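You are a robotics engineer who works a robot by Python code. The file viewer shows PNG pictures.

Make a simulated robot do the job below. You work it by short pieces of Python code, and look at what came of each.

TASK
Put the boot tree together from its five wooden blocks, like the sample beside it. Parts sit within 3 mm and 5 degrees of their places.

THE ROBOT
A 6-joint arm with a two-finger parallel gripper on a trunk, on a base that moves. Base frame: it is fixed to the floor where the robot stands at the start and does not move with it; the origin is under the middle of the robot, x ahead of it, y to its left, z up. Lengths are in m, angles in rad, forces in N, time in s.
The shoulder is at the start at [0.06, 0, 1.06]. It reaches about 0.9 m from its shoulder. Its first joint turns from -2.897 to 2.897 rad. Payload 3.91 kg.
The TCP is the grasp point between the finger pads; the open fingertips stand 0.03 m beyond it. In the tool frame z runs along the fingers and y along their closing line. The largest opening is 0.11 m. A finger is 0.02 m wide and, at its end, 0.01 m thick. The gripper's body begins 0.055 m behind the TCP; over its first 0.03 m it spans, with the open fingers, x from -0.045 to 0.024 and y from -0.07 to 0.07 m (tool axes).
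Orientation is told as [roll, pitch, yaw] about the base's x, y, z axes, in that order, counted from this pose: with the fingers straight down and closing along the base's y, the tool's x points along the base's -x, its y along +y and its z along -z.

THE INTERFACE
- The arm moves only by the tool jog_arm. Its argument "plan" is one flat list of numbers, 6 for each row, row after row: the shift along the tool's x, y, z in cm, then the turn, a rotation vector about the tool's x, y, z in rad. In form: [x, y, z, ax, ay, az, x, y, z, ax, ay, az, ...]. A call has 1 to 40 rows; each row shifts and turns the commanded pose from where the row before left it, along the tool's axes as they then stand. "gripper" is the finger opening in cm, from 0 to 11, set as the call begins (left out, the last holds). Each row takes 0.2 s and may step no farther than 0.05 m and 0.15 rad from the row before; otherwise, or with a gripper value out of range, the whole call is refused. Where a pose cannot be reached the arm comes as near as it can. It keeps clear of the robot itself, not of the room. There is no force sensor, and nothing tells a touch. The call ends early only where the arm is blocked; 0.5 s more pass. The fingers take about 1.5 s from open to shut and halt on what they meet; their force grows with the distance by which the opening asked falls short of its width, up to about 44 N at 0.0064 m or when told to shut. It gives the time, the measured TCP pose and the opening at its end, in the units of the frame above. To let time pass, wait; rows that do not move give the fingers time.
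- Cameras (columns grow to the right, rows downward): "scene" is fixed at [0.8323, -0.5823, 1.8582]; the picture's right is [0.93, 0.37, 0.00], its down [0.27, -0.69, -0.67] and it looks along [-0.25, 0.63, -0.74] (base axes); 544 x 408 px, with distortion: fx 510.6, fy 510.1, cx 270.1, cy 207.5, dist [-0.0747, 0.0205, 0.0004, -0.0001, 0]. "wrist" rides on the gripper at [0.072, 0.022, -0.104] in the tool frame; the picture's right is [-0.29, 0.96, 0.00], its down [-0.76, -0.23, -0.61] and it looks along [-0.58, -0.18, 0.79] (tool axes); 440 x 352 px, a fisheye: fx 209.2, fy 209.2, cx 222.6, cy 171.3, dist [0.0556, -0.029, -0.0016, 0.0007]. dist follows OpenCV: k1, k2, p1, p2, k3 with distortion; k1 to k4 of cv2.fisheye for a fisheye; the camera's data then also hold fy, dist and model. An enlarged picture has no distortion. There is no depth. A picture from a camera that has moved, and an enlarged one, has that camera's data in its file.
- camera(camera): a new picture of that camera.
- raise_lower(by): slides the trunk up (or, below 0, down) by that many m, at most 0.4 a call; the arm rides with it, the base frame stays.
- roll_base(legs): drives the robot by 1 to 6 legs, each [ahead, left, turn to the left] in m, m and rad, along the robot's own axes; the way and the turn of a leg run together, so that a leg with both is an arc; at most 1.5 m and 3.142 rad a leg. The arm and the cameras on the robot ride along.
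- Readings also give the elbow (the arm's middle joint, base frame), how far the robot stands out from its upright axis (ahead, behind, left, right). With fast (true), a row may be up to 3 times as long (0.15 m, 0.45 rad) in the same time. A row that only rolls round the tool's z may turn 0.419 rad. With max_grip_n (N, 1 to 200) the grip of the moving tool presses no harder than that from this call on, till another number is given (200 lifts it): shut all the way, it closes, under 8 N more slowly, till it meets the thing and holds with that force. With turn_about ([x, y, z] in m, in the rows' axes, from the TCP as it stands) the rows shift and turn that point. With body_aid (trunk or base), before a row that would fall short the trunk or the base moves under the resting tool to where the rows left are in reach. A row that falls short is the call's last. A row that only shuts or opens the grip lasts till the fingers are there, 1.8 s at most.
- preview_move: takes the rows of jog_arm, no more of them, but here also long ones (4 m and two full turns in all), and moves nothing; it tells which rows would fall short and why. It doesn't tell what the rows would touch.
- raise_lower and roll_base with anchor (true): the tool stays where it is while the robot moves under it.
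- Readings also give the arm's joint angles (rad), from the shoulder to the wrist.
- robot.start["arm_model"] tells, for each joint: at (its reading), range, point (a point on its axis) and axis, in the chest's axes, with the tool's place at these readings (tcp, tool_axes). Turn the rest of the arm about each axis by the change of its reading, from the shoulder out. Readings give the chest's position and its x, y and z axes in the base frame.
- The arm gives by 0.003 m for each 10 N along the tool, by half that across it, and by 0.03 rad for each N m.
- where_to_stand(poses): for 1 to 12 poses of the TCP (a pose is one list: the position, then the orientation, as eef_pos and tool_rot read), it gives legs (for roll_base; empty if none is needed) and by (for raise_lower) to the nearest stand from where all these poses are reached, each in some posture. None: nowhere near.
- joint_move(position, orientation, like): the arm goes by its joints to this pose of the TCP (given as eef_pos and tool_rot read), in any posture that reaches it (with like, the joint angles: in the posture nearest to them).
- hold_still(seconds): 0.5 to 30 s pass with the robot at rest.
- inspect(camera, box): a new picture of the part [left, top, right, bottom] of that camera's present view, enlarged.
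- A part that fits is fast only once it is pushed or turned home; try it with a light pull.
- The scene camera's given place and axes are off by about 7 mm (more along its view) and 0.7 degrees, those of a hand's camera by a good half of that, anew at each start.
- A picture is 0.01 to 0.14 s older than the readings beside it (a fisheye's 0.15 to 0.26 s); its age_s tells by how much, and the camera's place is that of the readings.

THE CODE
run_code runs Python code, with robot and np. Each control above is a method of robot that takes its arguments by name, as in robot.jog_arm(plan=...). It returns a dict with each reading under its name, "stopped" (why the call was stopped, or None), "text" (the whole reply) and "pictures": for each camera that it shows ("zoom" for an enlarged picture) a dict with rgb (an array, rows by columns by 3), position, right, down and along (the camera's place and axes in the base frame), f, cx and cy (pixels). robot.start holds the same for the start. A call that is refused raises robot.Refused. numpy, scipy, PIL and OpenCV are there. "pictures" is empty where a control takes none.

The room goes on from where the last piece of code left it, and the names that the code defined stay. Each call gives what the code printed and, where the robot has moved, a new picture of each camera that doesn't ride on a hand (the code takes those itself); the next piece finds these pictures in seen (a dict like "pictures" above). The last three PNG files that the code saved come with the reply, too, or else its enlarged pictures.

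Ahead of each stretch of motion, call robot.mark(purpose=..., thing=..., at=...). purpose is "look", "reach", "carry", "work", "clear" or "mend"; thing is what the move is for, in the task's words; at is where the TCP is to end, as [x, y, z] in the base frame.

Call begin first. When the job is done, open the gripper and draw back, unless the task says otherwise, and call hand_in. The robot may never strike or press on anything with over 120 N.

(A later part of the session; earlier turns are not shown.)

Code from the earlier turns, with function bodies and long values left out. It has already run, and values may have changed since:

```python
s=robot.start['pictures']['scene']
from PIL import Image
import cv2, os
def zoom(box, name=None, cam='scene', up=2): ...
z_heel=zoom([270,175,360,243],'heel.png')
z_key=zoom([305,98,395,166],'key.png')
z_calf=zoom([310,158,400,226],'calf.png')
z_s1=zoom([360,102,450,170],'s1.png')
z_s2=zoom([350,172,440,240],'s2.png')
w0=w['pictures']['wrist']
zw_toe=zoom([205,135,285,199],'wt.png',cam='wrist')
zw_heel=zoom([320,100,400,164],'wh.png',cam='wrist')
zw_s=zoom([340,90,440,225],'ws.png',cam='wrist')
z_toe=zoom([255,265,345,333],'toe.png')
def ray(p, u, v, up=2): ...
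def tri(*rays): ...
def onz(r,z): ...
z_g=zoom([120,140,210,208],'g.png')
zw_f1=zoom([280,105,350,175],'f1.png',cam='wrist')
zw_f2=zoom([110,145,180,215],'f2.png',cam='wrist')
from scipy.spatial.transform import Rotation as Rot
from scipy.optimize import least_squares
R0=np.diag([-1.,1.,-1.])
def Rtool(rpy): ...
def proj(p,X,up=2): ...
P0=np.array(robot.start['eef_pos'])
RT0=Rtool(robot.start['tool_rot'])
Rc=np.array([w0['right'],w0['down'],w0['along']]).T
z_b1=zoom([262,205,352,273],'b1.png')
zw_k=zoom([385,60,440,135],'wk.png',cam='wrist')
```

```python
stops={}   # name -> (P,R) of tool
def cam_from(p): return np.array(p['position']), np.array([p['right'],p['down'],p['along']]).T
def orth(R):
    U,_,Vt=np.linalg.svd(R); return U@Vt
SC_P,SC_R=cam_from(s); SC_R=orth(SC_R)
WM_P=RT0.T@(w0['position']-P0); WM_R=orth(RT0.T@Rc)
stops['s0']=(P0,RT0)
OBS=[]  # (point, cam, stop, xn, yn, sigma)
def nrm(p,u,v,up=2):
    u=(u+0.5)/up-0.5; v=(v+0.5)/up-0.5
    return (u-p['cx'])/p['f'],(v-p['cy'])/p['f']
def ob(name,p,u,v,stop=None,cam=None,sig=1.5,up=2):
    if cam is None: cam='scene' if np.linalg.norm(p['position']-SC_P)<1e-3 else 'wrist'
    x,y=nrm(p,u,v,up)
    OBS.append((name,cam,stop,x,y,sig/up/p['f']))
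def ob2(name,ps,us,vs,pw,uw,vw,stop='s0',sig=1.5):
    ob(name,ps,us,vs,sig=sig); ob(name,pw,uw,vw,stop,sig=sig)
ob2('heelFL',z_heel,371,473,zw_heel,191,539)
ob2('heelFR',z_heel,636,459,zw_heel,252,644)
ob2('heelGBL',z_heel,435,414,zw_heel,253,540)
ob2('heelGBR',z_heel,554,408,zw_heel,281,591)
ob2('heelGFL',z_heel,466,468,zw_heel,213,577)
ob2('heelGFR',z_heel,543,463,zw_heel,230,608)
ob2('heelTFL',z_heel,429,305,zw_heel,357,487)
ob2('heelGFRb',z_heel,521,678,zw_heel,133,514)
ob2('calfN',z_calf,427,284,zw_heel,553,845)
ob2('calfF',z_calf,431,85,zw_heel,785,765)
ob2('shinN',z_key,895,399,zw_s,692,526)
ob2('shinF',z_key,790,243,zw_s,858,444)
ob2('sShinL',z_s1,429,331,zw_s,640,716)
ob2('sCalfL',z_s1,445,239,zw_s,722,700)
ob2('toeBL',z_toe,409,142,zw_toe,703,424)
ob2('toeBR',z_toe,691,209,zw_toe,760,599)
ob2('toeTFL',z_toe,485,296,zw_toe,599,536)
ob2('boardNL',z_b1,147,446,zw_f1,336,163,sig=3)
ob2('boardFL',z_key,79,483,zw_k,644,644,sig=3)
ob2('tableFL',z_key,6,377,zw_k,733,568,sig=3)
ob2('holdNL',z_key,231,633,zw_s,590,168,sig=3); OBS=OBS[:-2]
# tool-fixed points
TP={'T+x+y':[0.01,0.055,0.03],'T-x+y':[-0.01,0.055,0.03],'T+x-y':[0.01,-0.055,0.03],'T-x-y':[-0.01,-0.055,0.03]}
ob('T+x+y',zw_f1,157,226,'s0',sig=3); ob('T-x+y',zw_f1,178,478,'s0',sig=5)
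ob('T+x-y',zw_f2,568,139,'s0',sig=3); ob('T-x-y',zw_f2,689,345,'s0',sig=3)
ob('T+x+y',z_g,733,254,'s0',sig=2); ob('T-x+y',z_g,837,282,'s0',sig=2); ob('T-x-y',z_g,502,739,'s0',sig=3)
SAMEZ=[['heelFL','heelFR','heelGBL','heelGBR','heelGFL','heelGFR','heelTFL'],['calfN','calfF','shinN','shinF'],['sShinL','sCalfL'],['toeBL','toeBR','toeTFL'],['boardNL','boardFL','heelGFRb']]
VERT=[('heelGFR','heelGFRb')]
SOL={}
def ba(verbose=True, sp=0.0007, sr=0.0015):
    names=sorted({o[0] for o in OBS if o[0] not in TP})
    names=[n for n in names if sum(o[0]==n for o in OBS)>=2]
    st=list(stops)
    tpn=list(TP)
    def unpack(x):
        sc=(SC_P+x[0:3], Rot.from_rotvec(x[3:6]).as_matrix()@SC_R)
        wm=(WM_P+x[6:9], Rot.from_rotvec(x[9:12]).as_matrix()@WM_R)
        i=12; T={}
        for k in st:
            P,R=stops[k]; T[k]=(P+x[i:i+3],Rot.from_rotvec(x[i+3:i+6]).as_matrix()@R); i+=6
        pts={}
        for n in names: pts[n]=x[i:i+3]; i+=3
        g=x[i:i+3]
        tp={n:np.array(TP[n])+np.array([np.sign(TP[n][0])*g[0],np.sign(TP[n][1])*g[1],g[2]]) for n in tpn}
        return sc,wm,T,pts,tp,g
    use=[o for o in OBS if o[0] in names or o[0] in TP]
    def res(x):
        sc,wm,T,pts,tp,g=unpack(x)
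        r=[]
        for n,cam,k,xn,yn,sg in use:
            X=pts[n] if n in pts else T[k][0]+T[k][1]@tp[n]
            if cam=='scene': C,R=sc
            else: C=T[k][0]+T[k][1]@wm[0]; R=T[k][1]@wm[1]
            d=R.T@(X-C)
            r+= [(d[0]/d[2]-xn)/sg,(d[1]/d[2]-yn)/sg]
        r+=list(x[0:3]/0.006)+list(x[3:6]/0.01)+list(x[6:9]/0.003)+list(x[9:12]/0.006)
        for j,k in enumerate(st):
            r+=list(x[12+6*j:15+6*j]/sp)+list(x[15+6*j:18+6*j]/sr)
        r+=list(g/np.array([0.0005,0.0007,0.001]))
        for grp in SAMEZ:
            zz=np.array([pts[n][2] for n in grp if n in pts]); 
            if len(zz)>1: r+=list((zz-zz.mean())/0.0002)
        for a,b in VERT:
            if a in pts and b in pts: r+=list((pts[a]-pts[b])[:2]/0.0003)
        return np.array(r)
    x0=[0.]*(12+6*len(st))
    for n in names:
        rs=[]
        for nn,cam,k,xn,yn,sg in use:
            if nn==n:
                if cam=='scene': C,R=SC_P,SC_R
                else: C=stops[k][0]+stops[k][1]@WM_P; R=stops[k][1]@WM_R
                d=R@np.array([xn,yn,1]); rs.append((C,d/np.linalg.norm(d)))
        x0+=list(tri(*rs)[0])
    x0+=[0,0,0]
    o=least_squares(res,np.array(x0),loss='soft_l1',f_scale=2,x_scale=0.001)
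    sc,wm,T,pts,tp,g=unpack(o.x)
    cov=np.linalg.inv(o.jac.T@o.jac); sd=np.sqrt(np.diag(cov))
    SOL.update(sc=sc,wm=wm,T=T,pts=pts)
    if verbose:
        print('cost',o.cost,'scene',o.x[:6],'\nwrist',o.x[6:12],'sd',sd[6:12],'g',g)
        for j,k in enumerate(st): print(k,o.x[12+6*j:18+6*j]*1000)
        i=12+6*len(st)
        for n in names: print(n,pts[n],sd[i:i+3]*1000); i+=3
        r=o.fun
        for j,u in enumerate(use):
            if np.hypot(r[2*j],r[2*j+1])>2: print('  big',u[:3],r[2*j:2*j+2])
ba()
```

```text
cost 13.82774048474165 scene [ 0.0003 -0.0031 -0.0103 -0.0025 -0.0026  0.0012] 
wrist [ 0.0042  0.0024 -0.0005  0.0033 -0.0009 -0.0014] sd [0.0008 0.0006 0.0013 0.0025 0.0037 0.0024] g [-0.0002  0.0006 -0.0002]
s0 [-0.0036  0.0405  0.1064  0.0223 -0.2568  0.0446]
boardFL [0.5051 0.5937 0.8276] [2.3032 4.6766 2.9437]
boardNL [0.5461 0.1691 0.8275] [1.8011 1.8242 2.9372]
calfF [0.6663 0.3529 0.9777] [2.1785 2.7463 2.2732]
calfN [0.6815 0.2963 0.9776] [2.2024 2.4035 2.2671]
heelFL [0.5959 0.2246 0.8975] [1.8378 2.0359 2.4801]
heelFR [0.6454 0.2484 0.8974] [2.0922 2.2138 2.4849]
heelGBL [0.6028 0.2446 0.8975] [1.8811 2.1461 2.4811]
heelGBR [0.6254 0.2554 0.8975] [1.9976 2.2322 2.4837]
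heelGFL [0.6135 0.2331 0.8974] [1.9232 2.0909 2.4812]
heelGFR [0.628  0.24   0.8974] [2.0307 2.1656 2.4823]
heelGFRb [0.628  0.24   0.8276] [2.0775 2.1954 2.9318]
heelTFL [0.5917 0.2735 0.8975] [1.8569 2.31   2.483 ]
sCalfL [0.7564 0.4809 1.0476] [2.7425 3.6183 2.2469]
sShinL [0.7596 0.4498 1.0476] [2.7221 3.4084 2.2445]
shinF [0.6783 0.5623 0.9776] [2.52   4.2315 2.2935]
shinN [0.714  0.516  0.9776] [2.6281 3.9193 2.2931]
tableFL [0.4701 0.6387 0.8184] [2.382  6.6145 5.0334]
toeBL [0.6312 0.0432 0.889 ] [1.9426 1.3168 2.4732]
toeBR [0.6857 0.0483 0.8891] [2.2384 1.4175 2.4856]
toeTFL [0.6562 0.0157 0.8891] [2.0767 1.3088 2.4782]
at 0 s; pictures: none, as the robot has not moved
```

```python
def campose(p,stop=None):
    if np.linalg.norm(p['position']-SC_P)<1e-3: return SOL['sc']
    P,R=SOL['T'][stop] if stop in SOL['T'] else stops[stop]
    return P+R@SOL['wm'][0], R@SOL['wm'][1]
def cray(p,u,v,stop='s0',up=2):
    C,R=campose(p,stop); x,y=nrm(p,u,v,up); d=R@np.array([x,y,1]); return C,d/np.linalg.norm(d)
def cproj(p,X,stop='s0',up=2):
    C,R=campose(p,stop); d=(np.asarray(X)-C)@R
    return np.stack([(p['f']*d[...,0]/d[...,2]+p['cx']+0.5)*up-0.5,(p['f']*d[...,1]/d[...,2]+p['cy']+0.5)*up-0.5],-1)
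def frame(a,b):
    # a,b: left, right corner of the flat face; u from a to b, n = left normal
    o=(a+b)/2; u=(b-a); u[2]=0; u/=np.linalg.norm(u); n=np.array([-u[1],u[0],0]); return o,u,n
def loc(F,X): return np.array([(X-F[0])@F[1],(X-F[0])@F[2],X[2]-F[0][2]])*1000
pt=SOL['pts']
FH=frame(pt['heelFL'],pt['heelFR']); print('heel',FH, np.degrees(np.arctan2(FH[1][1],FH[1][0])))
zh=FH[0][2]
for n,(u,v) in dict(FL=(371,473),FR=(636,459),GFL=(466,468),GFR=(543,463),GBL=(435,414),GBR=(554,408),TL=(429,305),TR=(522,300),o1=(355,279),o2=(381,213),o3=(420,193),o4=(487,188),o5=(532,204),o6=(586,266),o7=(617,372),o8=(357,370)).items():
    print(n,loc(FH,onz(cray(z_heel,u,v),zh)))
print('tenon back base',loc(FH,onz(cray(zw_heel,389,468),zh)))
print('tenon shoulder FL', loc(FH,tri(cray(z_heel,433,249),cray(zw_heel,390,515))[0]))
print('tenon top FL', loc(FH,tri(cray(z_heel,443,229),cray(zw_heel,408,520))[0]))
for n,(u,v) in dict(bl=(372,686),bl2=(448,682),br2=(521,678),br=(600,672),gb1=(455,627),gb2=(520,624)).items():
    print(n,loc(FH,onz(cray(z_heel,u,v),zh-0.07)))
FT=frame(pt['toeBL'],pt['toeBR']); print('toe',FT, np.degrees(np.arctan2(FT[1][1],FT[1][0])))
zt=FT[0][2]
for n,(u,v) in dict(BL=(409,142),BR=(691,209),TL=(485,296),TR=(537,308),fl=(415,350),fr=(569,386)).items():
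    print(n,loc(FT,onz(cray(z_toe,u,v),zt)))
print('tenon back',loc(FT,onz(cray(zw_toe,676,515),zt)))
for n,a,b in (('dtL top',(512,111),(779,462)),('dtR top',(620,135),(802,519)),('dtL sh',(505,114),(775,456)),('ten sh FL',(488,247),(612,584)),('ten top FL',(500,229),(626,598)),('ten top BL',(521,165),(686,583))):
    x,e=tri(cray(z_toe,*a),cray(zw_toe,*b)); print(n,loc(FT,x),e)
print('dt bottom',loc(FT,onz(cray(zw_toe,727,291),zt-0.07)))
FC=frame(pt['calfF'],pt['calfN']); print('calf',FC, np.degrees(np.arctan2(FC[1][1],FC[1][0])))
zc=FC[0][2]
for n,(u,v) in dict(F=(431,85),N=(427,284),g1=(430,166),g2=(459,167),g3=(459,199),g4=(429,199),a=(565,102),b=(640,122),c=(693,145),d=(729,175),e=(738,205),f=(730,237),g=(700,260),h=(645,275),i=(560,285)).items():
    print(n,loc(FC,onz(cray(z_calf,u,v),zc)))
for n,(u,v) in dict(N=(319,756),a=(400,758),b=(480,750),c=(530,735),d=(553,715)).items():
    print('bot',n,loc(FC,onz(cray(z_calf,u,v),zc-0.15)))
FS=frame(pt['shinN'],pt['shinF']); print('shin',FS, np.degrees(np.arctan2(FS[1][1],FS[1][0])))
for n,(u,v) in dict(N=(895,399),F=(790,243),g1=(832,305),g2=(808,312),g3=(828,336),g4=(851,332),a=(730,262),b=(690,283),c=(667,306),d=(662,330),e=(675,360),f=(715,388),g=(765,401),h=(830,404)).items():
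    print(n,loc(FS,onz(cray(z_key,u,v),zc)))
```

```text
heel (array([0.6207, 0.2365, 0.8974]), array([0.9017, 0.4325, 0.    ]), array([-0.4325,  0.9017,  0.    ])) 25.623818892244927
FL [-27.7012  -0.2386   0.    ]
FR [27.535  -0.1972  0.    ]
GFL [-7.9274 -0.229   0.    ]
GFR [8.1561 0.0394 0.    ]
GBL [-12.5566  15.1747   0.    ]
GBR [12.4389 15.1282  0.    ]
TL [-10.1587  46.1947   0.    ]
TR [ 9.7042 46.2704  0.    ]
o1 [-24.9893  54.8147  -0.    ]
o2 [-17.2846  73.8161   0.    ]
o3 [-8.222 79.185  0.   ]
o4 [ 6.3822 79.6767  0.    ]
o5 [15.4578 74.2383  0.    ]
o6 [24.5913 55.1896  0.    ]
o7 [26.9703 24.3257 -0.    ]
o8 [-27.4344  28.676    0.    ]
tenon back base [-9.7132 55.2585  0.    ]
tenon shoulder FL [-10.4646  44.6956  18.922 ]
tenon top FL [-8.2405 47.1672 22.2576]
bl [-24.2099   0.1616 -70.    ]
bl2 [ -7.7456   0.1336 -70.    ]
br2 [  8.0928   0.1504 -70.    ]
br [ 25.3176   0.633  -70.    ]
gb1 [ -4.3835  15.4041 -70.    ]
gb2 [  9.8108  15.269  -70.    ]
toe (array([0.6585, 0.0458, 0.8891]), array([0.9956, 0.0932, 0.    ]), array([-0.0932,  0.9956,  0.    ])) 5.346600640083124
BL [-27.3411  -0.1916   0.    ]
BR [27.3339  0.0319  0.    ]
TL [ -5.0217 -29.4544   0.    ]
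TR [  4.8755 -29.2922   0.    ]
fl [-14.5019 -44.4324   0.    ]
fr [ 14.5836 -43.9849   0.    ]
tenon back [ -4.547  -11.9236   0.    ]
dtL top [-10.3001  13.1001  -0.8506] [0.35, 0.35]
dtR top [10.2424 14.6448 -3.2087] [0.11, 0.11]
dtL sh [-11.5359  12.6778  -1.7745] [0.34, 0.34]
ten sh FL [ -4.9059 -29.6391  16.8638] [0.22, 0.22]
ten top FL [ -3.2149 -27.5863  20.6752] [0.35, 0.35]
ten top BL [ -2.9894 -13.8038  21.5822] [0.03, 0.03]
dt bottom [-10.8624  14.7764 -70.    ]
calf (array([0.6739, 0.3246, 0.9777]), array([ 0.2591, -0.9658,  0.    ]), array([0.9658, 0.2591, 0.    ])) -74.98182122948614
F [-29.5315  -0.1047   0.    ]
N [29.544  -0.0288  0.    ]
g1 [-5.0502  0.055  -0.    ]
g2 [-5.4419  5.9821 -0.    ]
g3 [4.0483 6.0944 0.    ]
g4 [ 4.7581 -0.0014  0.    ]
a [-27.5671  27.6252  -0.    ]
b [-23.2889  43.056    0.    ]
c [-17.6086  53.8652   0.    ]
d [-9.4744 61.0875  0.    ]
e [-0.7785 62.7592  0.    ]
f [ 8.8208 60.9694  0.    ]
g [16.2291 54.8127 -0.    ]
h [21.8602 43.7055  0.    ]
i [26.7275 26.6393  0.    ]
bot N [  26.8371   -7.1887 -150.    ]
bot a [  25.3607   10.5566 -150.    ]
bot b [  20.9863   28.0458 -150.    ]
bot c [  15.3081   38.9856 -150.    ]
bot d [   8.8159   44.0279 -150.    ]
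shin (array([0.6961, 0.5391, 0.9776]), array([-0.6106,  0.7919,  0.    ]), array([-0.7919, -0.6106,  0.    ])) 127.6353953278452
N [-29.5812   0.1622   0.0629]
F [28.903   0.0479  0.0629]
g1 [5.2582 0.035  0.0629]
g2 [4.4213 6.3304 0.0629]
g3 [-4.8125  5.4827  0.0629]
g4 [-4.9226 -0.1254  0.0629]
a [26.2059 16.1496  0.0629]
b [21.5897 28.0253  0.0629]
c [15.2685 36.3676  0.0629]
d [ 7.5409 40.852   0.0629]
e [-3.2233 42.2233  0.0629]
f [-14.8914  37.4665   0.0629]
g [-22.2089  28.4949   0.0629]
h [-27.1887  14.9049   0.0629]
at 0 s; pictures: none, as the robot has not moved
```

```python
zw_a=zoom([385,145,425,185],'wa.png',cam='wrist')
zw_b=zoom([405,185,440,220],'wb.png',cam='wrist')
zw_c=zoom([405,95,440,130],'wc.png',cam='wrist')
for p in (zw_a,zw_b,zw_c): print(p['f'],p['cx'],p['cy'])
```

```text
1000.3 -950.2 263.4
853.7 -975.4 24.8
753.1 -874.2 549.2
at 0 s; pictures: wa.png, wb.png, wc.png
```

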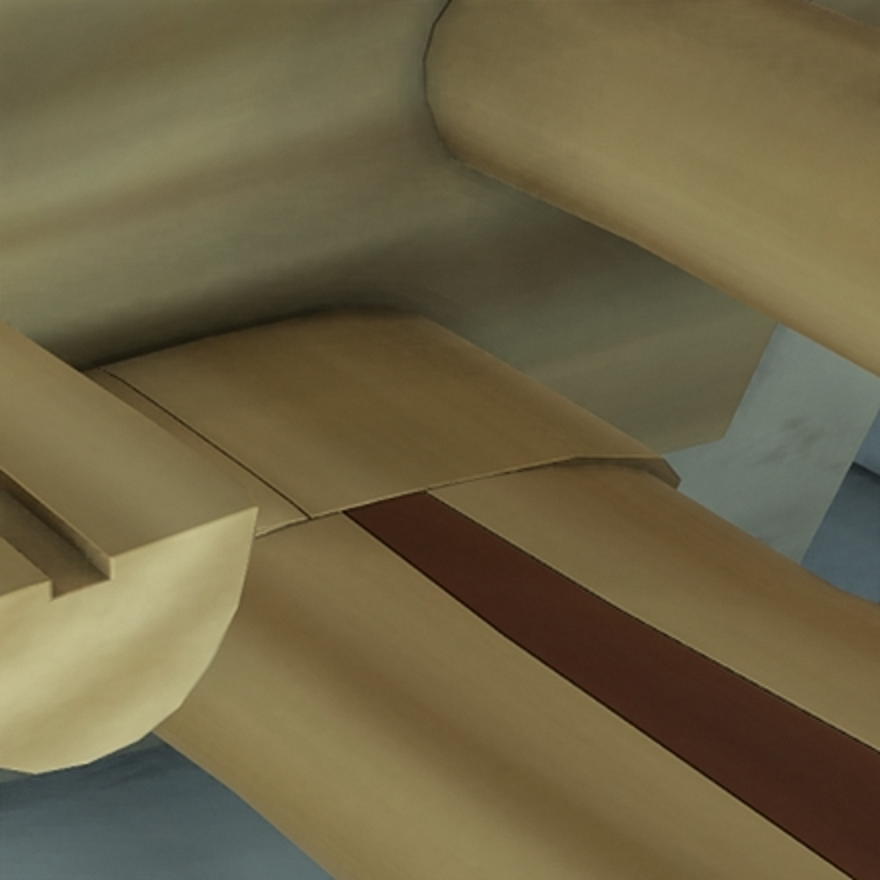

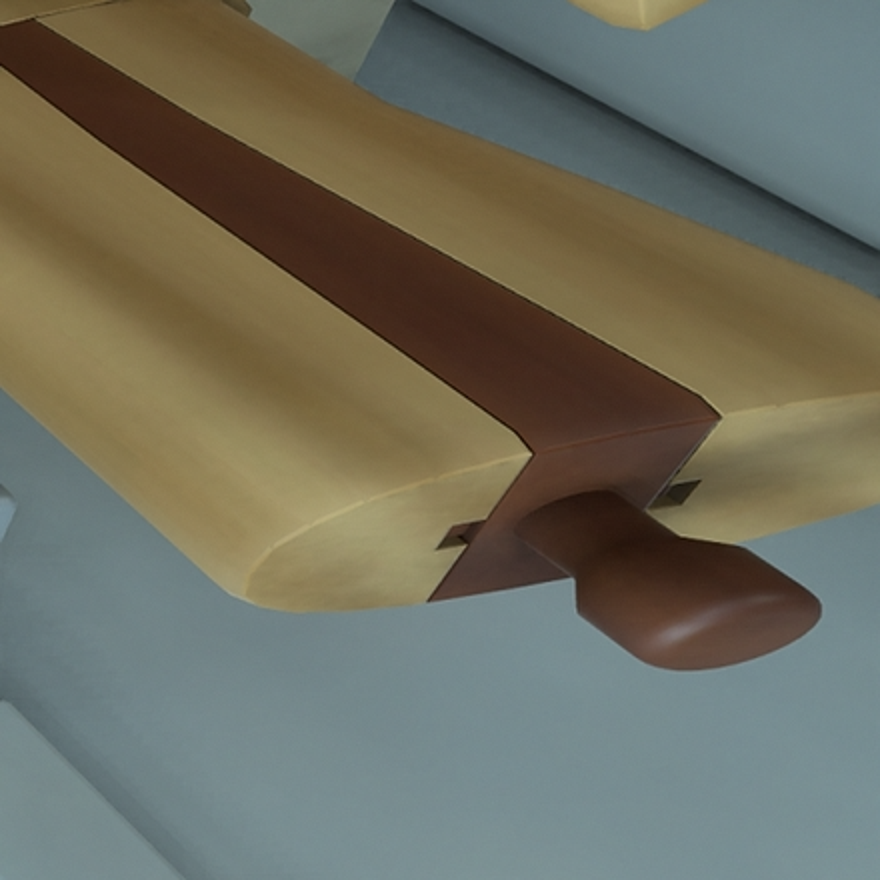

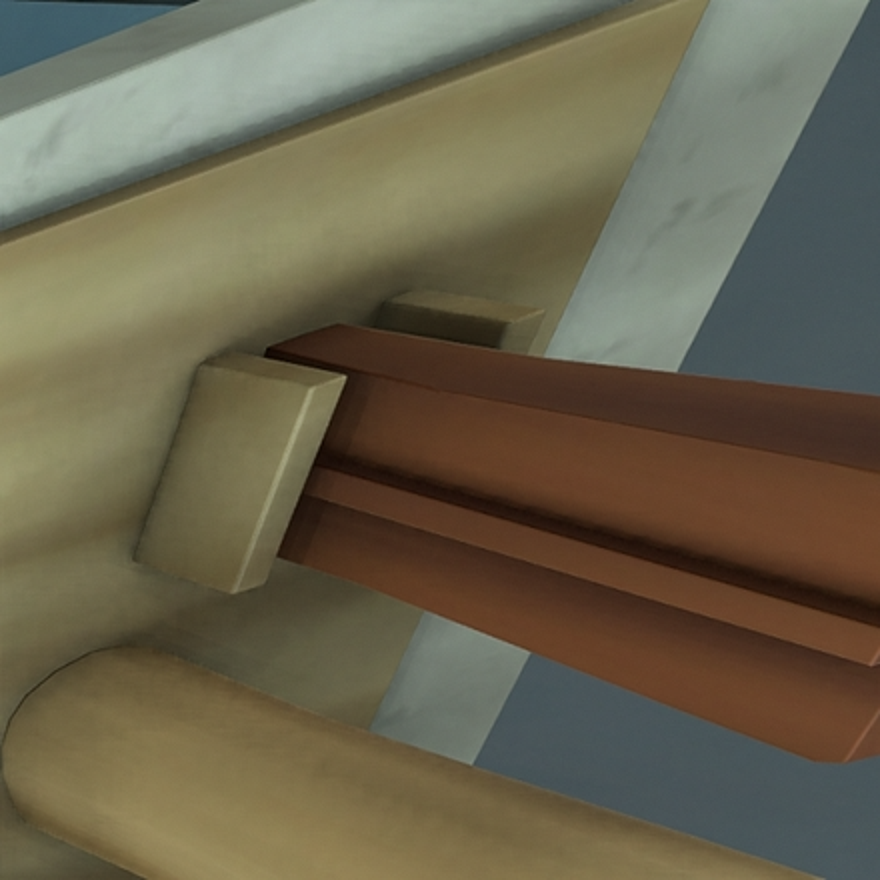

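```python
zs=pt['sShinL'][2]
a=onz(cray(z_s1,429,331),zs); b=onz(cray(z_s1,716,379),zs)
FM=frame(a,b); print(FM,np.degrees(np.arctan2(FM[1][1],FM[1][0])))
for n,(u,v) in dict(sL=(429,331),sR=(716,379),cL=(445,239),cR=(728,287),back=(590,86),front=(560,483),g1=(546,350),g2=(544,368),g3=(593,376),g4=(595,358)).items():
    print(n,loc(FM,onz(cray(z_s1,u,v),zs)))
for n,(u,v) in dict(sL=(533,453),cL=(721,418),sR=(428,602)).items():
    print('w',n,loc(FM,onz(cray(zw_b,u,v),zs)))
for n,(u,v) in dict(seam=(311,519),k1=(342,512),k2=(427,491),c=(575,458)).items():
    print('w',n,loc(FM,onz(cray(zw_a,u,v),zs-0.15)))
print('seam bottom',loc(FM,onz(cray(zw_a,100,368),zs-0.22)))
for n,(u,v) in dict(f1=(560,177),f2=(520,172),f3=(600,175)).items():
    print('shin front bottom',n,loc(FM,onz(cray(z_s2,u,v),zs-0.15)))
print('toe tip',loc(FM,onz(cray(z_s2,425,790),zs-0.21)))
# key
zk=zc
a=onz(cray(z_key,273,233),zk); b=onz(cray(z_key,527,277),zk)
FK=frame(a,b); print(FK,np.degrees(np.arctan2(FK[1][1],FK[1][0])))
for n,(u,v) in dict(FL=(273,233),FR=(527,277),BL=(301,156),BR=(549,198),neckF=(412,238),neckL=(375,210),neckR=(453,215)).items():
    print(n,loc(FK,onz(cray(z_key,u,v),zk)))
for n,(u,v) in dict(FL=(738,797),BL=(800,779),FR=(692,874)).items():
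    print('w',n,loc(FK,onz(cray(zw_k,u,v),zk)))
print('bottom', loc(FK,onz(cray(zw_c,266,350),zk-0.15)),loc(FK,onz(cray(zw_c,338,324),zk-0.15)))
x,e=tri(cray(z_key,424,103),cray(zw_k,810,842)); print('knob top',loc(FK,x),x,e)
x,e=tri(cray(z_key,378,275),cray(zw_k,710,838)); print('tongue top',loc(FK,x),x,e)
print('knob dia', np.linalg.norm(onz(cray(z_key,362,125),zk+0.03)-onz(cray(z_key,487,125),zk+0.03)))
x,e=tri(cray(z_key,231,633),cray(zw_c,345,375)); print('holder',loc(FK,x),x,e)
```

```text
(array([0.7889, 0.4531, 1.0476]), array([0.9939, 0.11  , 0.    ]), array([-0.11  ,  0.9939,  0.    ])) 6.31658298985777
sL [-29.4222  -0.       0.    ]
sR [29.4222  0.      0.    ]
cL [-29.2907  31.7884   0.    ]
cR [29.697  31.3001  0.    ]
back [-4.1833 93.8623  0.    ]
front [  1.2135 -41.864    0.    ]
g1 [-5.3326  0.187   0.    ]
g2 [-5.2073 -5.8317  0.    ]
g3 [ 4.8044 -5.7598  0.    ]
g4 [4.7106 0.2509 0.    ]
w sL [-29.6474   0.1985   0.    ]
w cL [-28.7399  31.9496   0.    ]
w sR [29.2904  0.1728  0.    ]
w seam [ -26.2446    1.8682 -150.    ]
w k1 [ -25.8473    8.3322 -150.    ]
w k2 [ -25.4215   25.7354 -150.    ]
w c [ -23.4249   55.6823 -150.    ]
seam bottom [ -23.2759    5.1812 -220.    ]
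shin front bottom f1 [   4.2783  -44.8707 -150.    ]
shin front bottom f2 [  -4.3453  -45.6404 -150.    ]
shin front bottom f3 [  12.6792  -41.9282 -150.    ]
toe tip [  -0.0857 -174.5306 -210.    ]
(array([0.596 , 0.5245, 0.9777]), array([0.9949, 0.1005, 0.    ]), array([-0.1005,  0.9949,  0.    ])) 5.768679126773806
FL [-29.6102   0.       0.    ]
FR [29.6102  0.      0.    ]
BL [-29.0925  30.3407  -0.    ]
BR [29.4736 30.4685 -0.    ]
neckF [1.6082 6.9692 0.    ]
neckL [-8.5726 14.9302  0.    ]
neckR [ 9.163  18.0394  0.    ]
w FL [-32.2703  -1.8339   0.    ]
w BL [-32.1895  27.5117   0.    ]
w FR [28.1594  2.1583  0.    ]
bottom [ -25.7603    7.9859 -150.    ] [ -26.2634   23.8638 -150.    ]
knob top [-0.9425 20.8513 26.1683] [0.593  0.5451 1.0039] [1.15, 1.15]
tongue top [-3.8322 -5.3516 -0.1153] [0.5927 0.5188 0.9776] [1.94, 1.94]
knob dia 0.028426516630900935
holder [ -29.3206   -1.3326 -120.8528] [0.567  0.5202 0.8568] [0.2, 0.2]
at 0 s; pictures: none, as the robot has not moved
```

```python
def fray(p,u,v,stop='s0'):
    # raw fisheye pixel
    K=np.array([[p['f'],0,p['cx']],[0,p['fy'],p['cy']],[0,0,1]])
    x,y=cv2.fisheye.undistortPoints(np.array([[[u,v]]],float),K,np.array(p['dist']))[0,0]
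    C,R=campose(p,stop); d=R@np.array([x,y,1]); return C,d/np.linalg.norm(d)
print('leg far',onz(cray(zw_k,181,622),0), 'leg near', onz(fray(w0,184,89),0))
print('table near corner',onz(cray(zw_f2,317,247),0.8195),'far',onz(cray(zw_k,733,568),0.8195))
# gripper housing: intersect scene rays with planes in tool frame
def tool_hit(r,axis,val,stop='s0'):
    P,R=SOL['T'][stop]; o=R.T@(r[0]-P); d=R.T@r[1]; return (o+d*(val-o[axis])/d[axis])*1000
print('rail corner',tool_hit(cray(z_g,490,351),2,-0.055), tool_hit(cray(z_g,222,277),2,-0.055))
print('carriage',tool_hit(cray(z_g,385,460),0,-0.014),tool_hit(cray(z_g,430,662),0,-0.01))
z_h=zoom([110,85,210,185],'h.png')
poses=[[0.6086,0.2617,0.885,0,0,2.017],[0.656,0.074,0.877,0,0,1.664],[0.69,0.53,0.97,0,0,0.657],[0.69,0.53,1.13,0,0,0.657],[0.594,0.54,1.2,0,0,1.67],[0.657,0.06,1.21,0,0,1.664]]
print(robot.where_to_stand(poses=poses)['text'])
```

```text
leg far [0.4901 0.6117 0.    ] leg near [ 0.5808 -0.3155  0.    ]
table near corner [ 0.5646 -0.3307  0.8195] far [0.4699 0.6374 0.8195]
rail corner [-21.661  -53.6385 -55.    ] [ 22.7226 -54.3715 -55.    ]
carriage [-14.     -72.7297 -47.5376] [-10.     -68.5926   0.2355]
legs: [[0.15, 0.3, 0.0]]
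by: 0.0
at 0 s; pictures: scene, h.png
```

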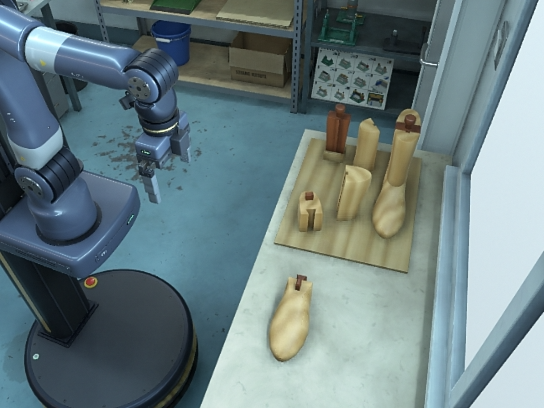

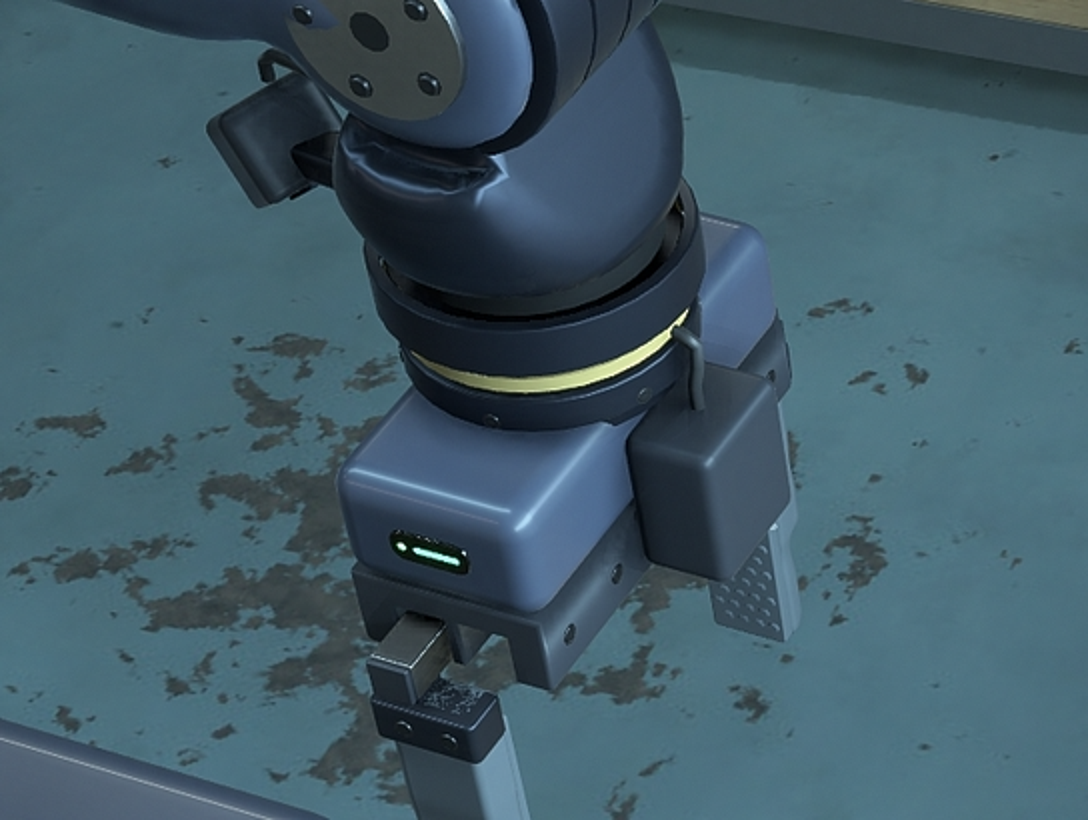

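```python
LOG={}
def rec(name,r):
    wp=robot.camera(camera='wrist')['pictures']['wrist']
    P=np.array(r['eef_pos']); R=Rtool(r['tool_rot'])
    stops[name]=(P,R); LOG[name]=dict(r=r,w=wp)
    C,Rc=cam_from(wp)
    print(name,r['stopped'],'P',P,'rot',r['tool_rot'],'gap',r['finger_gap'],'q',r['joint angles'])
    print(' cam in tool',R.T@(C-P), Rot.from_matrix(orth(R.T@Rc)@WM_R.T).as_rotvec())
    return wp
robot.mark(purpose='reach',thing='heel block',at=[0.548,0.287,1.184])
r=robot.roll_base(legs=[[0.15,0.29,0.0]])
print(r['text'])
w1=rec('s1',r)
Image.fromarray(w1['rgb']).resize((880,704),Image.BICUBIC).save('w.png')
```

```text
t: 2.0
eef_pos: [0.5481, 0.2856, 1.1845]
tool_rot: [-0.003, 0.003, 0.004]
finger_gap: 0.11
joint angles: [0.012, 0.089, 0.0, 1.499, 0.0, 1.555, -0.012]
elbow: [0.209, 0.2849, 1.425]
trunk travel left (down, up): [-0.5, 0.09]
robot x, y, heading: [0.1539, 0.2862, 0.003]
stands out: [0.444, 0.296, 0.296, 0.296]
chest position: [0.1516, 0.2885, 1.0601]
chest axes: [[1.0, 0.0035, -0.0011], [-0.0035, 1.0, -0.0022], [0.0011, 0.0022, 1.0]]
s1 None P [0.5481 0.2856 1.1845] rot [-0.003, 0.003, 0.004] gap 0.11 q [0.012, 0.089, 0.0, 1.499, 0.0, 1.555, -0.012]
 cam in tool [ 0.0718  0.0215 -0.1021] [-0.0026  0.0007 -0.0008]
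at 2 s; pictures: scene, w.png
```

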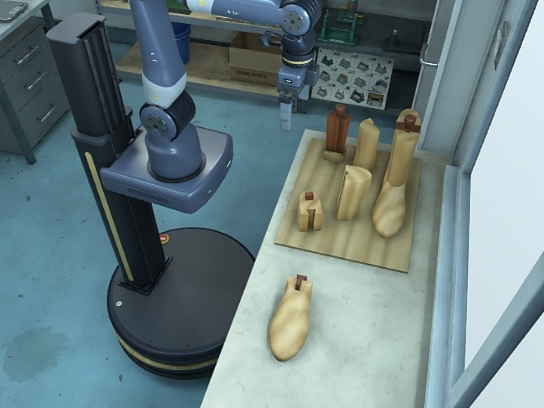

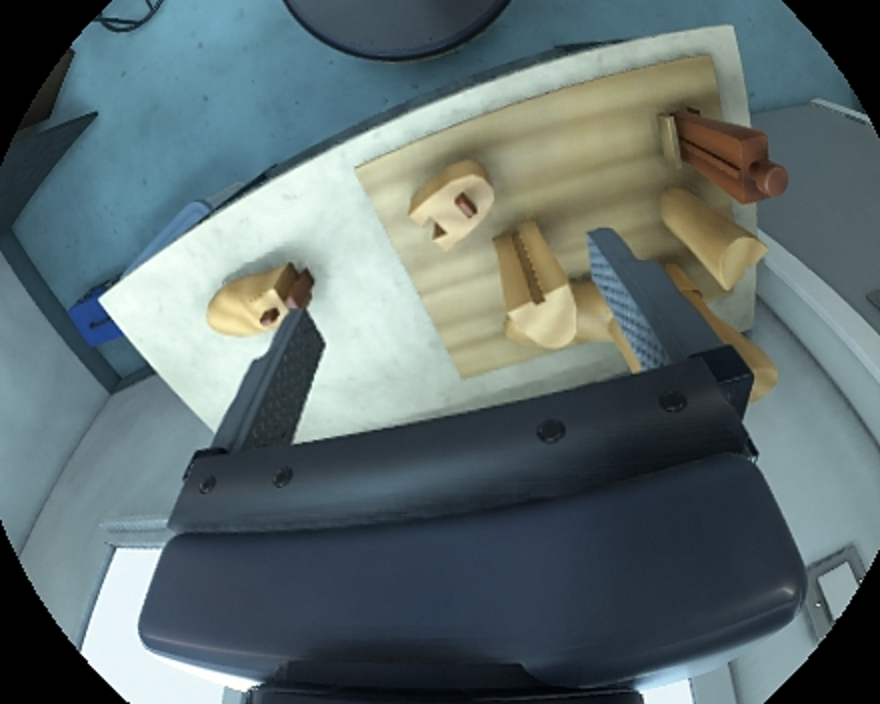

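```python
a1=zoom([195,72,265,142],'a1.png',cam='wrist')
a2=zoom([235,105,310,180],'a2.png',cam='wrist')
a3=zoom([100,118,170,188],'a3.png',cam='wrist')
```

```text
at 2 s; pictures: a1.png, a2.png, a3.png
```

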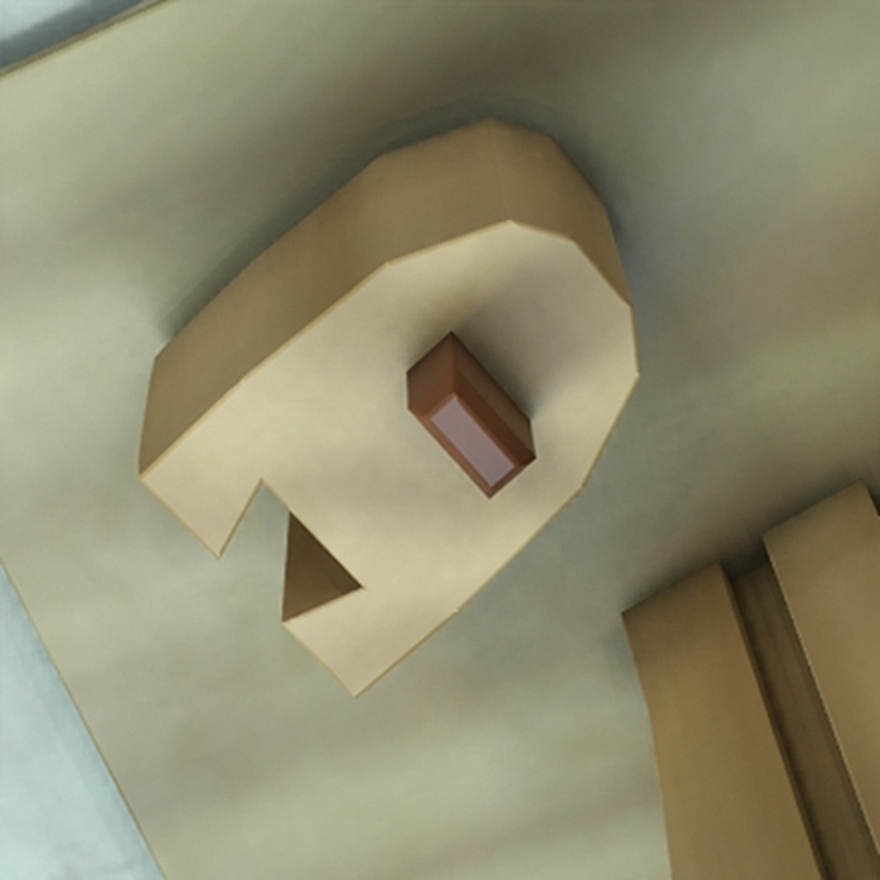

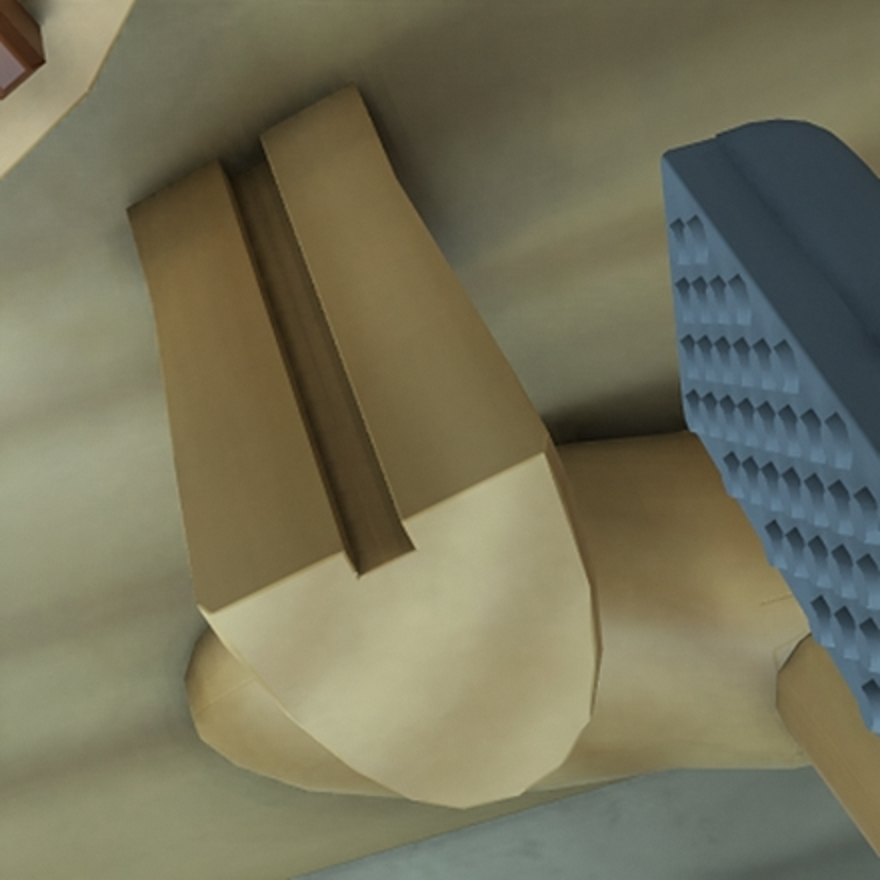

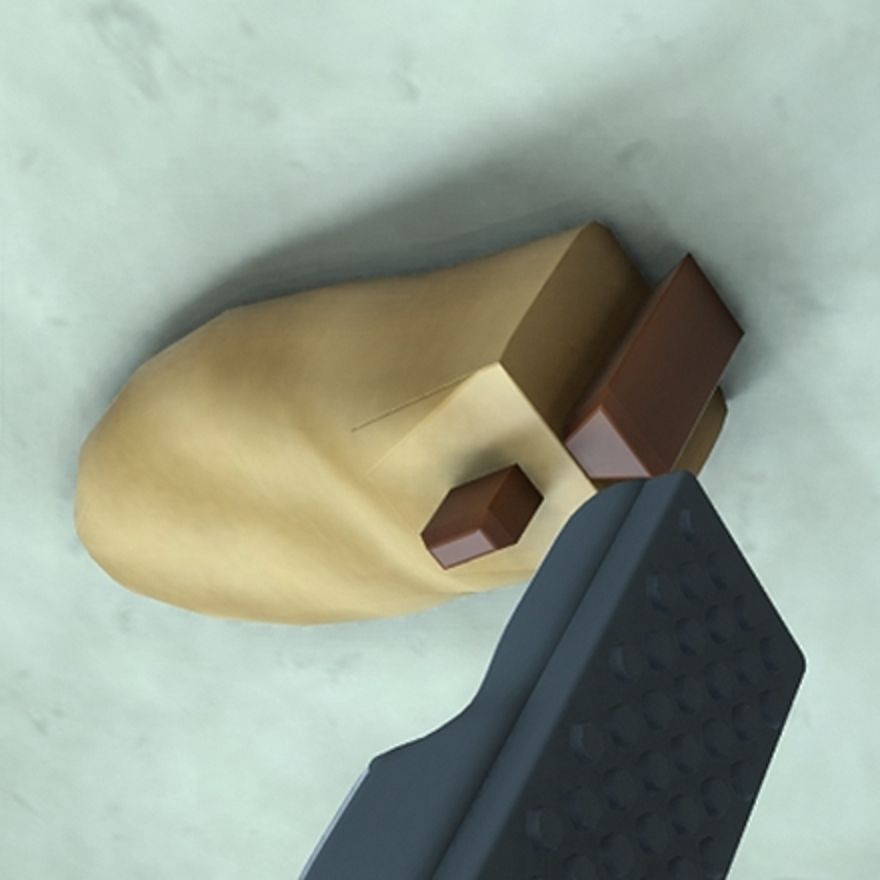

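```python
a4=zoom([325,45,400,110],'a4.png',cam='wrist')
a5=zoom([325,88,390,150],'a5.png',cam='wrist')
a6=zoom([250,70,340,138],'a6.png')
```

```text
at 2 s; pictures: a4.png, a5.png, a6.png
```

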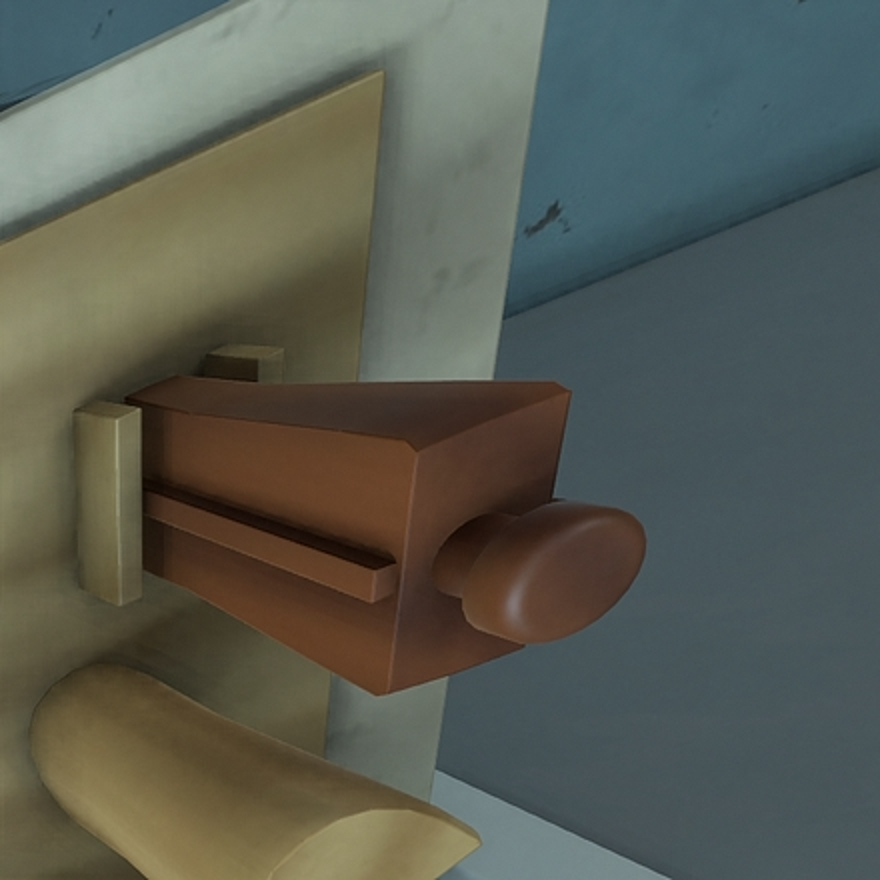

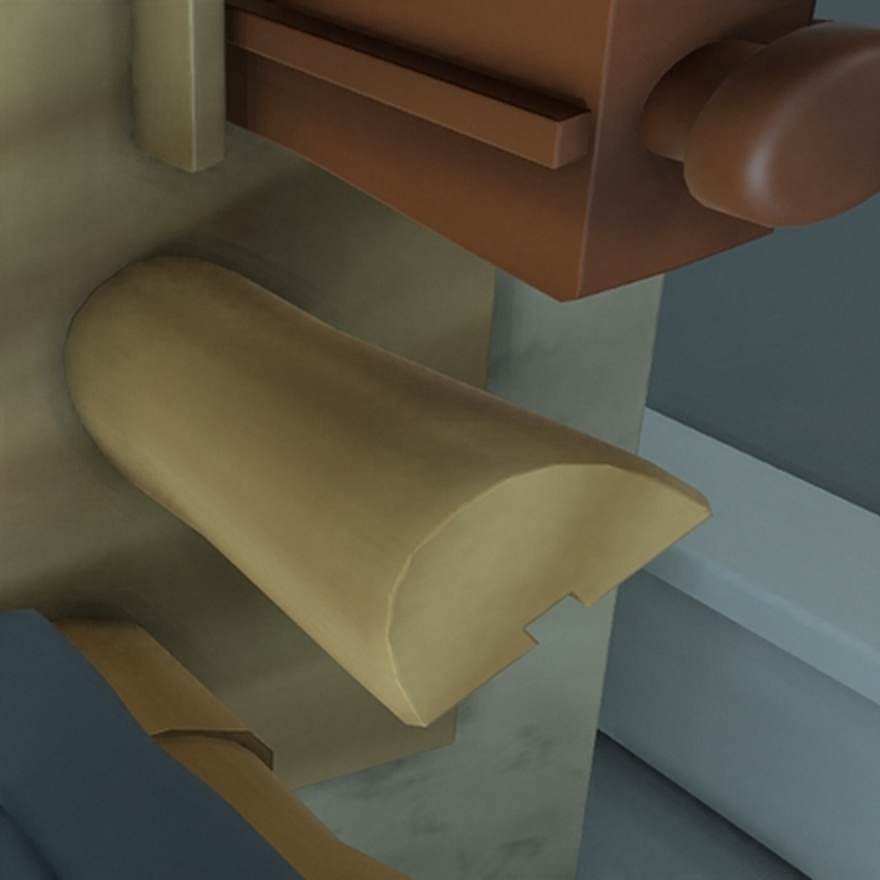

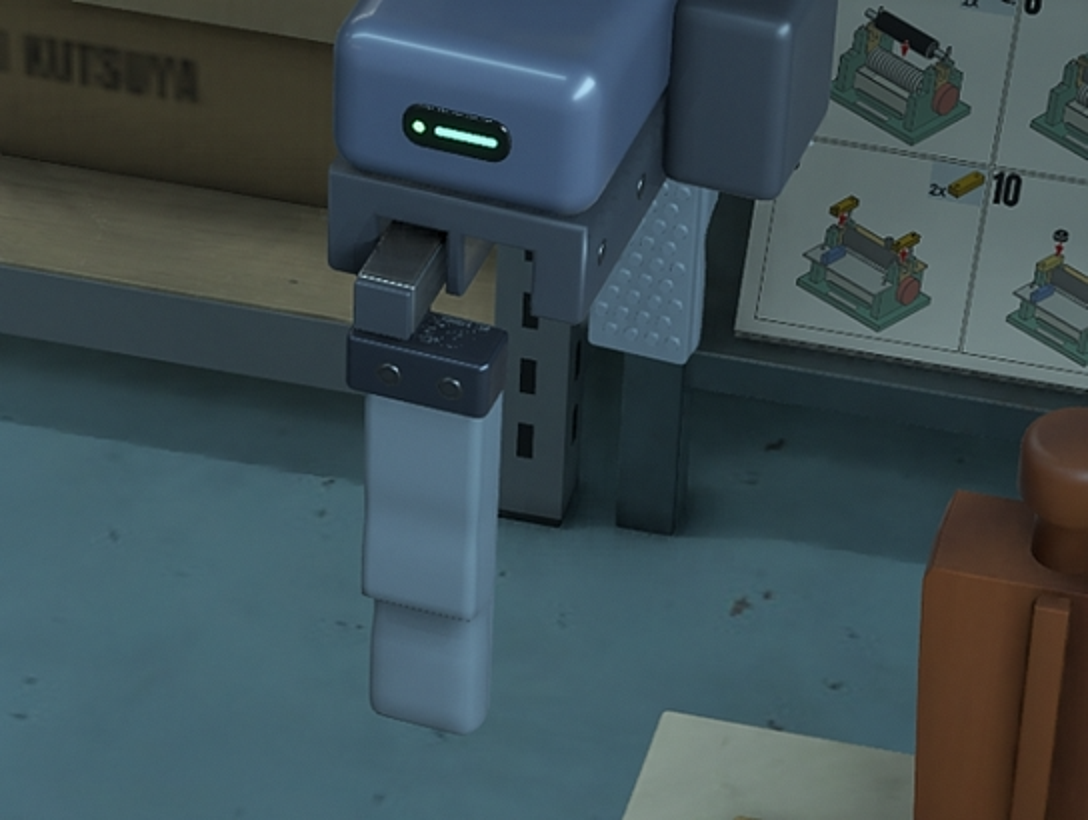

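```python
LOG['s0']=dict(r=robot.start,w=w0)
def refresh_stops():
    global WM_P,WM_R
    Ps=[];Rs=[]
    for k,L in LOG.items():
        P=np.array(L['r']['eef_pos']); R=Rtool(L['r']['tool_rot']); C,Rc=cam_from(L['w'])
        Ps.append(R.T@(C-P)); Rs.append(orth(R.T@Rc))
    WM_P=np.array([0.072,0.022,-0.104]); WM_R=orth(np.mean(Rs,0))
    for k,L in LOG.items():
        P=np.array(L['r']['eef_pos']); R=Rtool(L['r']['tool_rot']); C,Rc=cam_from(L['w'])
        R2=orth(Rc)@WM_R.T; Rm=orth(R+R2); P2=C-Rm@WM_P
        stops[k]=((P+P2)/2,Rm)
refresh_stops()
for n,u,v in [('heelFL',139,477),('heelFR',357,697),('heelGFL',219,558),('heelGFR',282,623),('heelGBL',262,479),('heelGBR',365,588),('heelTFL',407,372)]: ob(n,a1,u,v,'s1')
ob('calfNb',a1,622,613,'s1'); ob('calfNb',z_calf,319,756)
ob('calfN',a2,212,614,'s1',sig=2); ob('calfF',a2,546,452,'s1',sig=2)
ob('calfG2',a2,416,549,'s1'); ob('calfG2',z_calf,459,167); ob('calfG3',a2,359,576,'s1'); ob('calfG3',z_calf,459,199)
ob('calfFb',a2,355,83,'s1'); 
ob('toeBL',a3,499,362,'s1'); ob('toeTBL',a3,517,464,'s1'); ob('toeTBL',zw_toe,676,515,'s0')
ob('toeDLb',a3,689,253,'s1'); ob('toeDLb',zw_toe,727,291,'s0')
ob('boardFL',a4,383,71,'s1',sig=2)
ob('keyFL',a4,416,452,'s1',sig=2); ob('keyFL',z_key,273,233,sig=2); ob('keyFL',a6,929,569,sig=2)
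ob('keyBL',a4,571,391,'s1',sig=2); ob('keyBL',z_key,301,156,sig=2)
ob('keyFR',a4,388,694,'s1',sig=2); ob('keyFR',z_key,527,277,sig=2)
ob('shinN',a5,425,727,'s1',sig=2); ob('shinF',a5,712,514,'s1',sig=2)
ob('shinG2',a5,571,593,'s1'); ob('shinG2',z_key,808,312); ob('shinG1',a5,587,606,'s1'); ob('shinG1',z_key,832,305)
ob('shinG4',a5,539,643,'s1'); ob('shinG4',z_key,851,332)
ob('T+x+y',a6,588,344,'s1',sig=2); ob('T-x+y',a6,686,365,'s1',sig=2)
SAMEZ=[['heelFL','heelFR','heelGBL','heelGBR','heelGFL','heelGFR','heelTFL'],['calfN','calfF','shinN','shinF','calfG2','calfG3','shinG1','shinG2','shinG4','keyFL','keyBL','keyFR'],['sShinL','sCalfL'],['toeBL','toeBR','toeTFL','toeTBL'],['boardNL','boardFL','heelGFRb','calfNb']]
ba(sp=0.001,sr=0.0015)
```

```text
cost 64.48047078845384 scene [ 0.0027 -0.0073 -0.0068 -0.0007 -0.0035  0.0021] 
wrist [ 0.0054  0.0018 -0.0037  0.0051  0.0046 -0.0037] sd [0.0006 0.0005 0.0012 0.0021 0.0033 0.0022] g [-0.0001  0.0011  0.0002]
s0 [ 0.1962  0.7919 -0.6527  2.7537 -3.3007  1.5609]
s1 [-0.2698 -0.5866  0.8528 -2.5908  3.6042 -1.4988]
boardFL [0.503  0.6033 0.8232] [1.6596 2.4411 2.0807]
boardNL [0.5461 0.1728 0.8232] [1.3447 1.181  2.0771]
calfF [0.6672 0.359  0.9749] [1.3085 1.3461 1.683 ]
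calfG2 [0.6794 0.337  0.975 ] [1.3195 1.2686 1.6818]
calfG3 [0.682  0.3273 0.9751] [1.3185 1.2445 1.6818]
calfN [0.6827 0.3017 0.9749] [1.3126 1.2065 1.6834]
calfNb [0.6745 0.3021 0.8232] [1.5152 1.345  2.0741]
heelFL [0.5964 0.2288 0.894 ] [1.1859 1.0506 1.8013]
heelFR [0.6461 0.2531 0.8939] [1.3002 1.1317 1.8097]
heelGBL [0.603 0.249 0.894] [1.2053 1.0876 1.8024]
heelGBR [0.6262 0.2603 0.894 ] [1.2597 1.1319 1.8059]
heelGFL [0.614  0.2374 0.8939] [1.2205 1.0764 1.8037]
heelGFR [0.6286 0.2445 0.894 ] [1.2696 1.1078 1.8053]
heelGFRb [0.6286 0.2446 0.8233] [1.3193 1.1489 2.0694]
heelTFL [0.5921 0.2779 0.8941] [1.1953 1.1371 1.8031]
keyBL [0.5636 0.5602 0.9749] [1.375  2.098  1.6921]
keyFL [0.5663 0.5289 0.975 ] [1.3436 1.9719 1.6902]
keyFR [0.6256 0.5352 0.9749] [1.4359 1.9862 1.6924]
sCalfL [0.7577 0.4879 1.0457] [1.6372 1.9261 1.7452]
sShinL [0.761  0.4565 1.0457] [1.6122 1.8162 1.7445]
shinF [0.6787 0.5701 0.9749] [1.581  2.1392 1.6962]
shinG1 [0.6936 0.5506 0.975 ] [1.5875 2.0555 1.6965]
shinG2 [0.6892 0.5466 0.975 ] [1.5693 2.0338 1.6963]
shinG4 [0.7    0.5429 0.9749] [1.5934 2.0237 1.6972]
shinN [0.7149 0.5235 0.9749] [1.6077 1.9548 1.6979]
tableFL [0.4679 0.6506 0.8117] [1.9595 4.7234 4.1879]
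toeBL [0.6322 0.0455 0.8859] [1.2864 1.0676 1.8927]
toeBR [0.687  0.0508 0.8859] [1.4243 1.1133 1.9045]
toeDLb [0.6456 0.0619 0.8171] [1.5166 1.1333 2.2709]
toeTBL [0.6561 0.0356 0.8859] [1.3748 1.1166 1.9086]
toeTFL [0.6574 0.0178 0.8859] [1.3683 1.1251 1.9008]
  big ('T+x+y', 'wrist', 's0') [0.86   1.9849]
  big ('calfN', 'wrist', 's1') [-2.1408 -0.4563]
  big ('calfF', 'wrist', 's1') [-2.0522 -0.1152]
  big ('keyFL', 'wrist', 's1') [-1.5005 -1.3757]
  big ('T+x+y', 'scene', 's1') [-4.3802  1.4793]
  big ('T-x+y', 'scene', 's1') [-4.7394  2.6192]
at 2 s; pictures: none, as the robot has not moved
```

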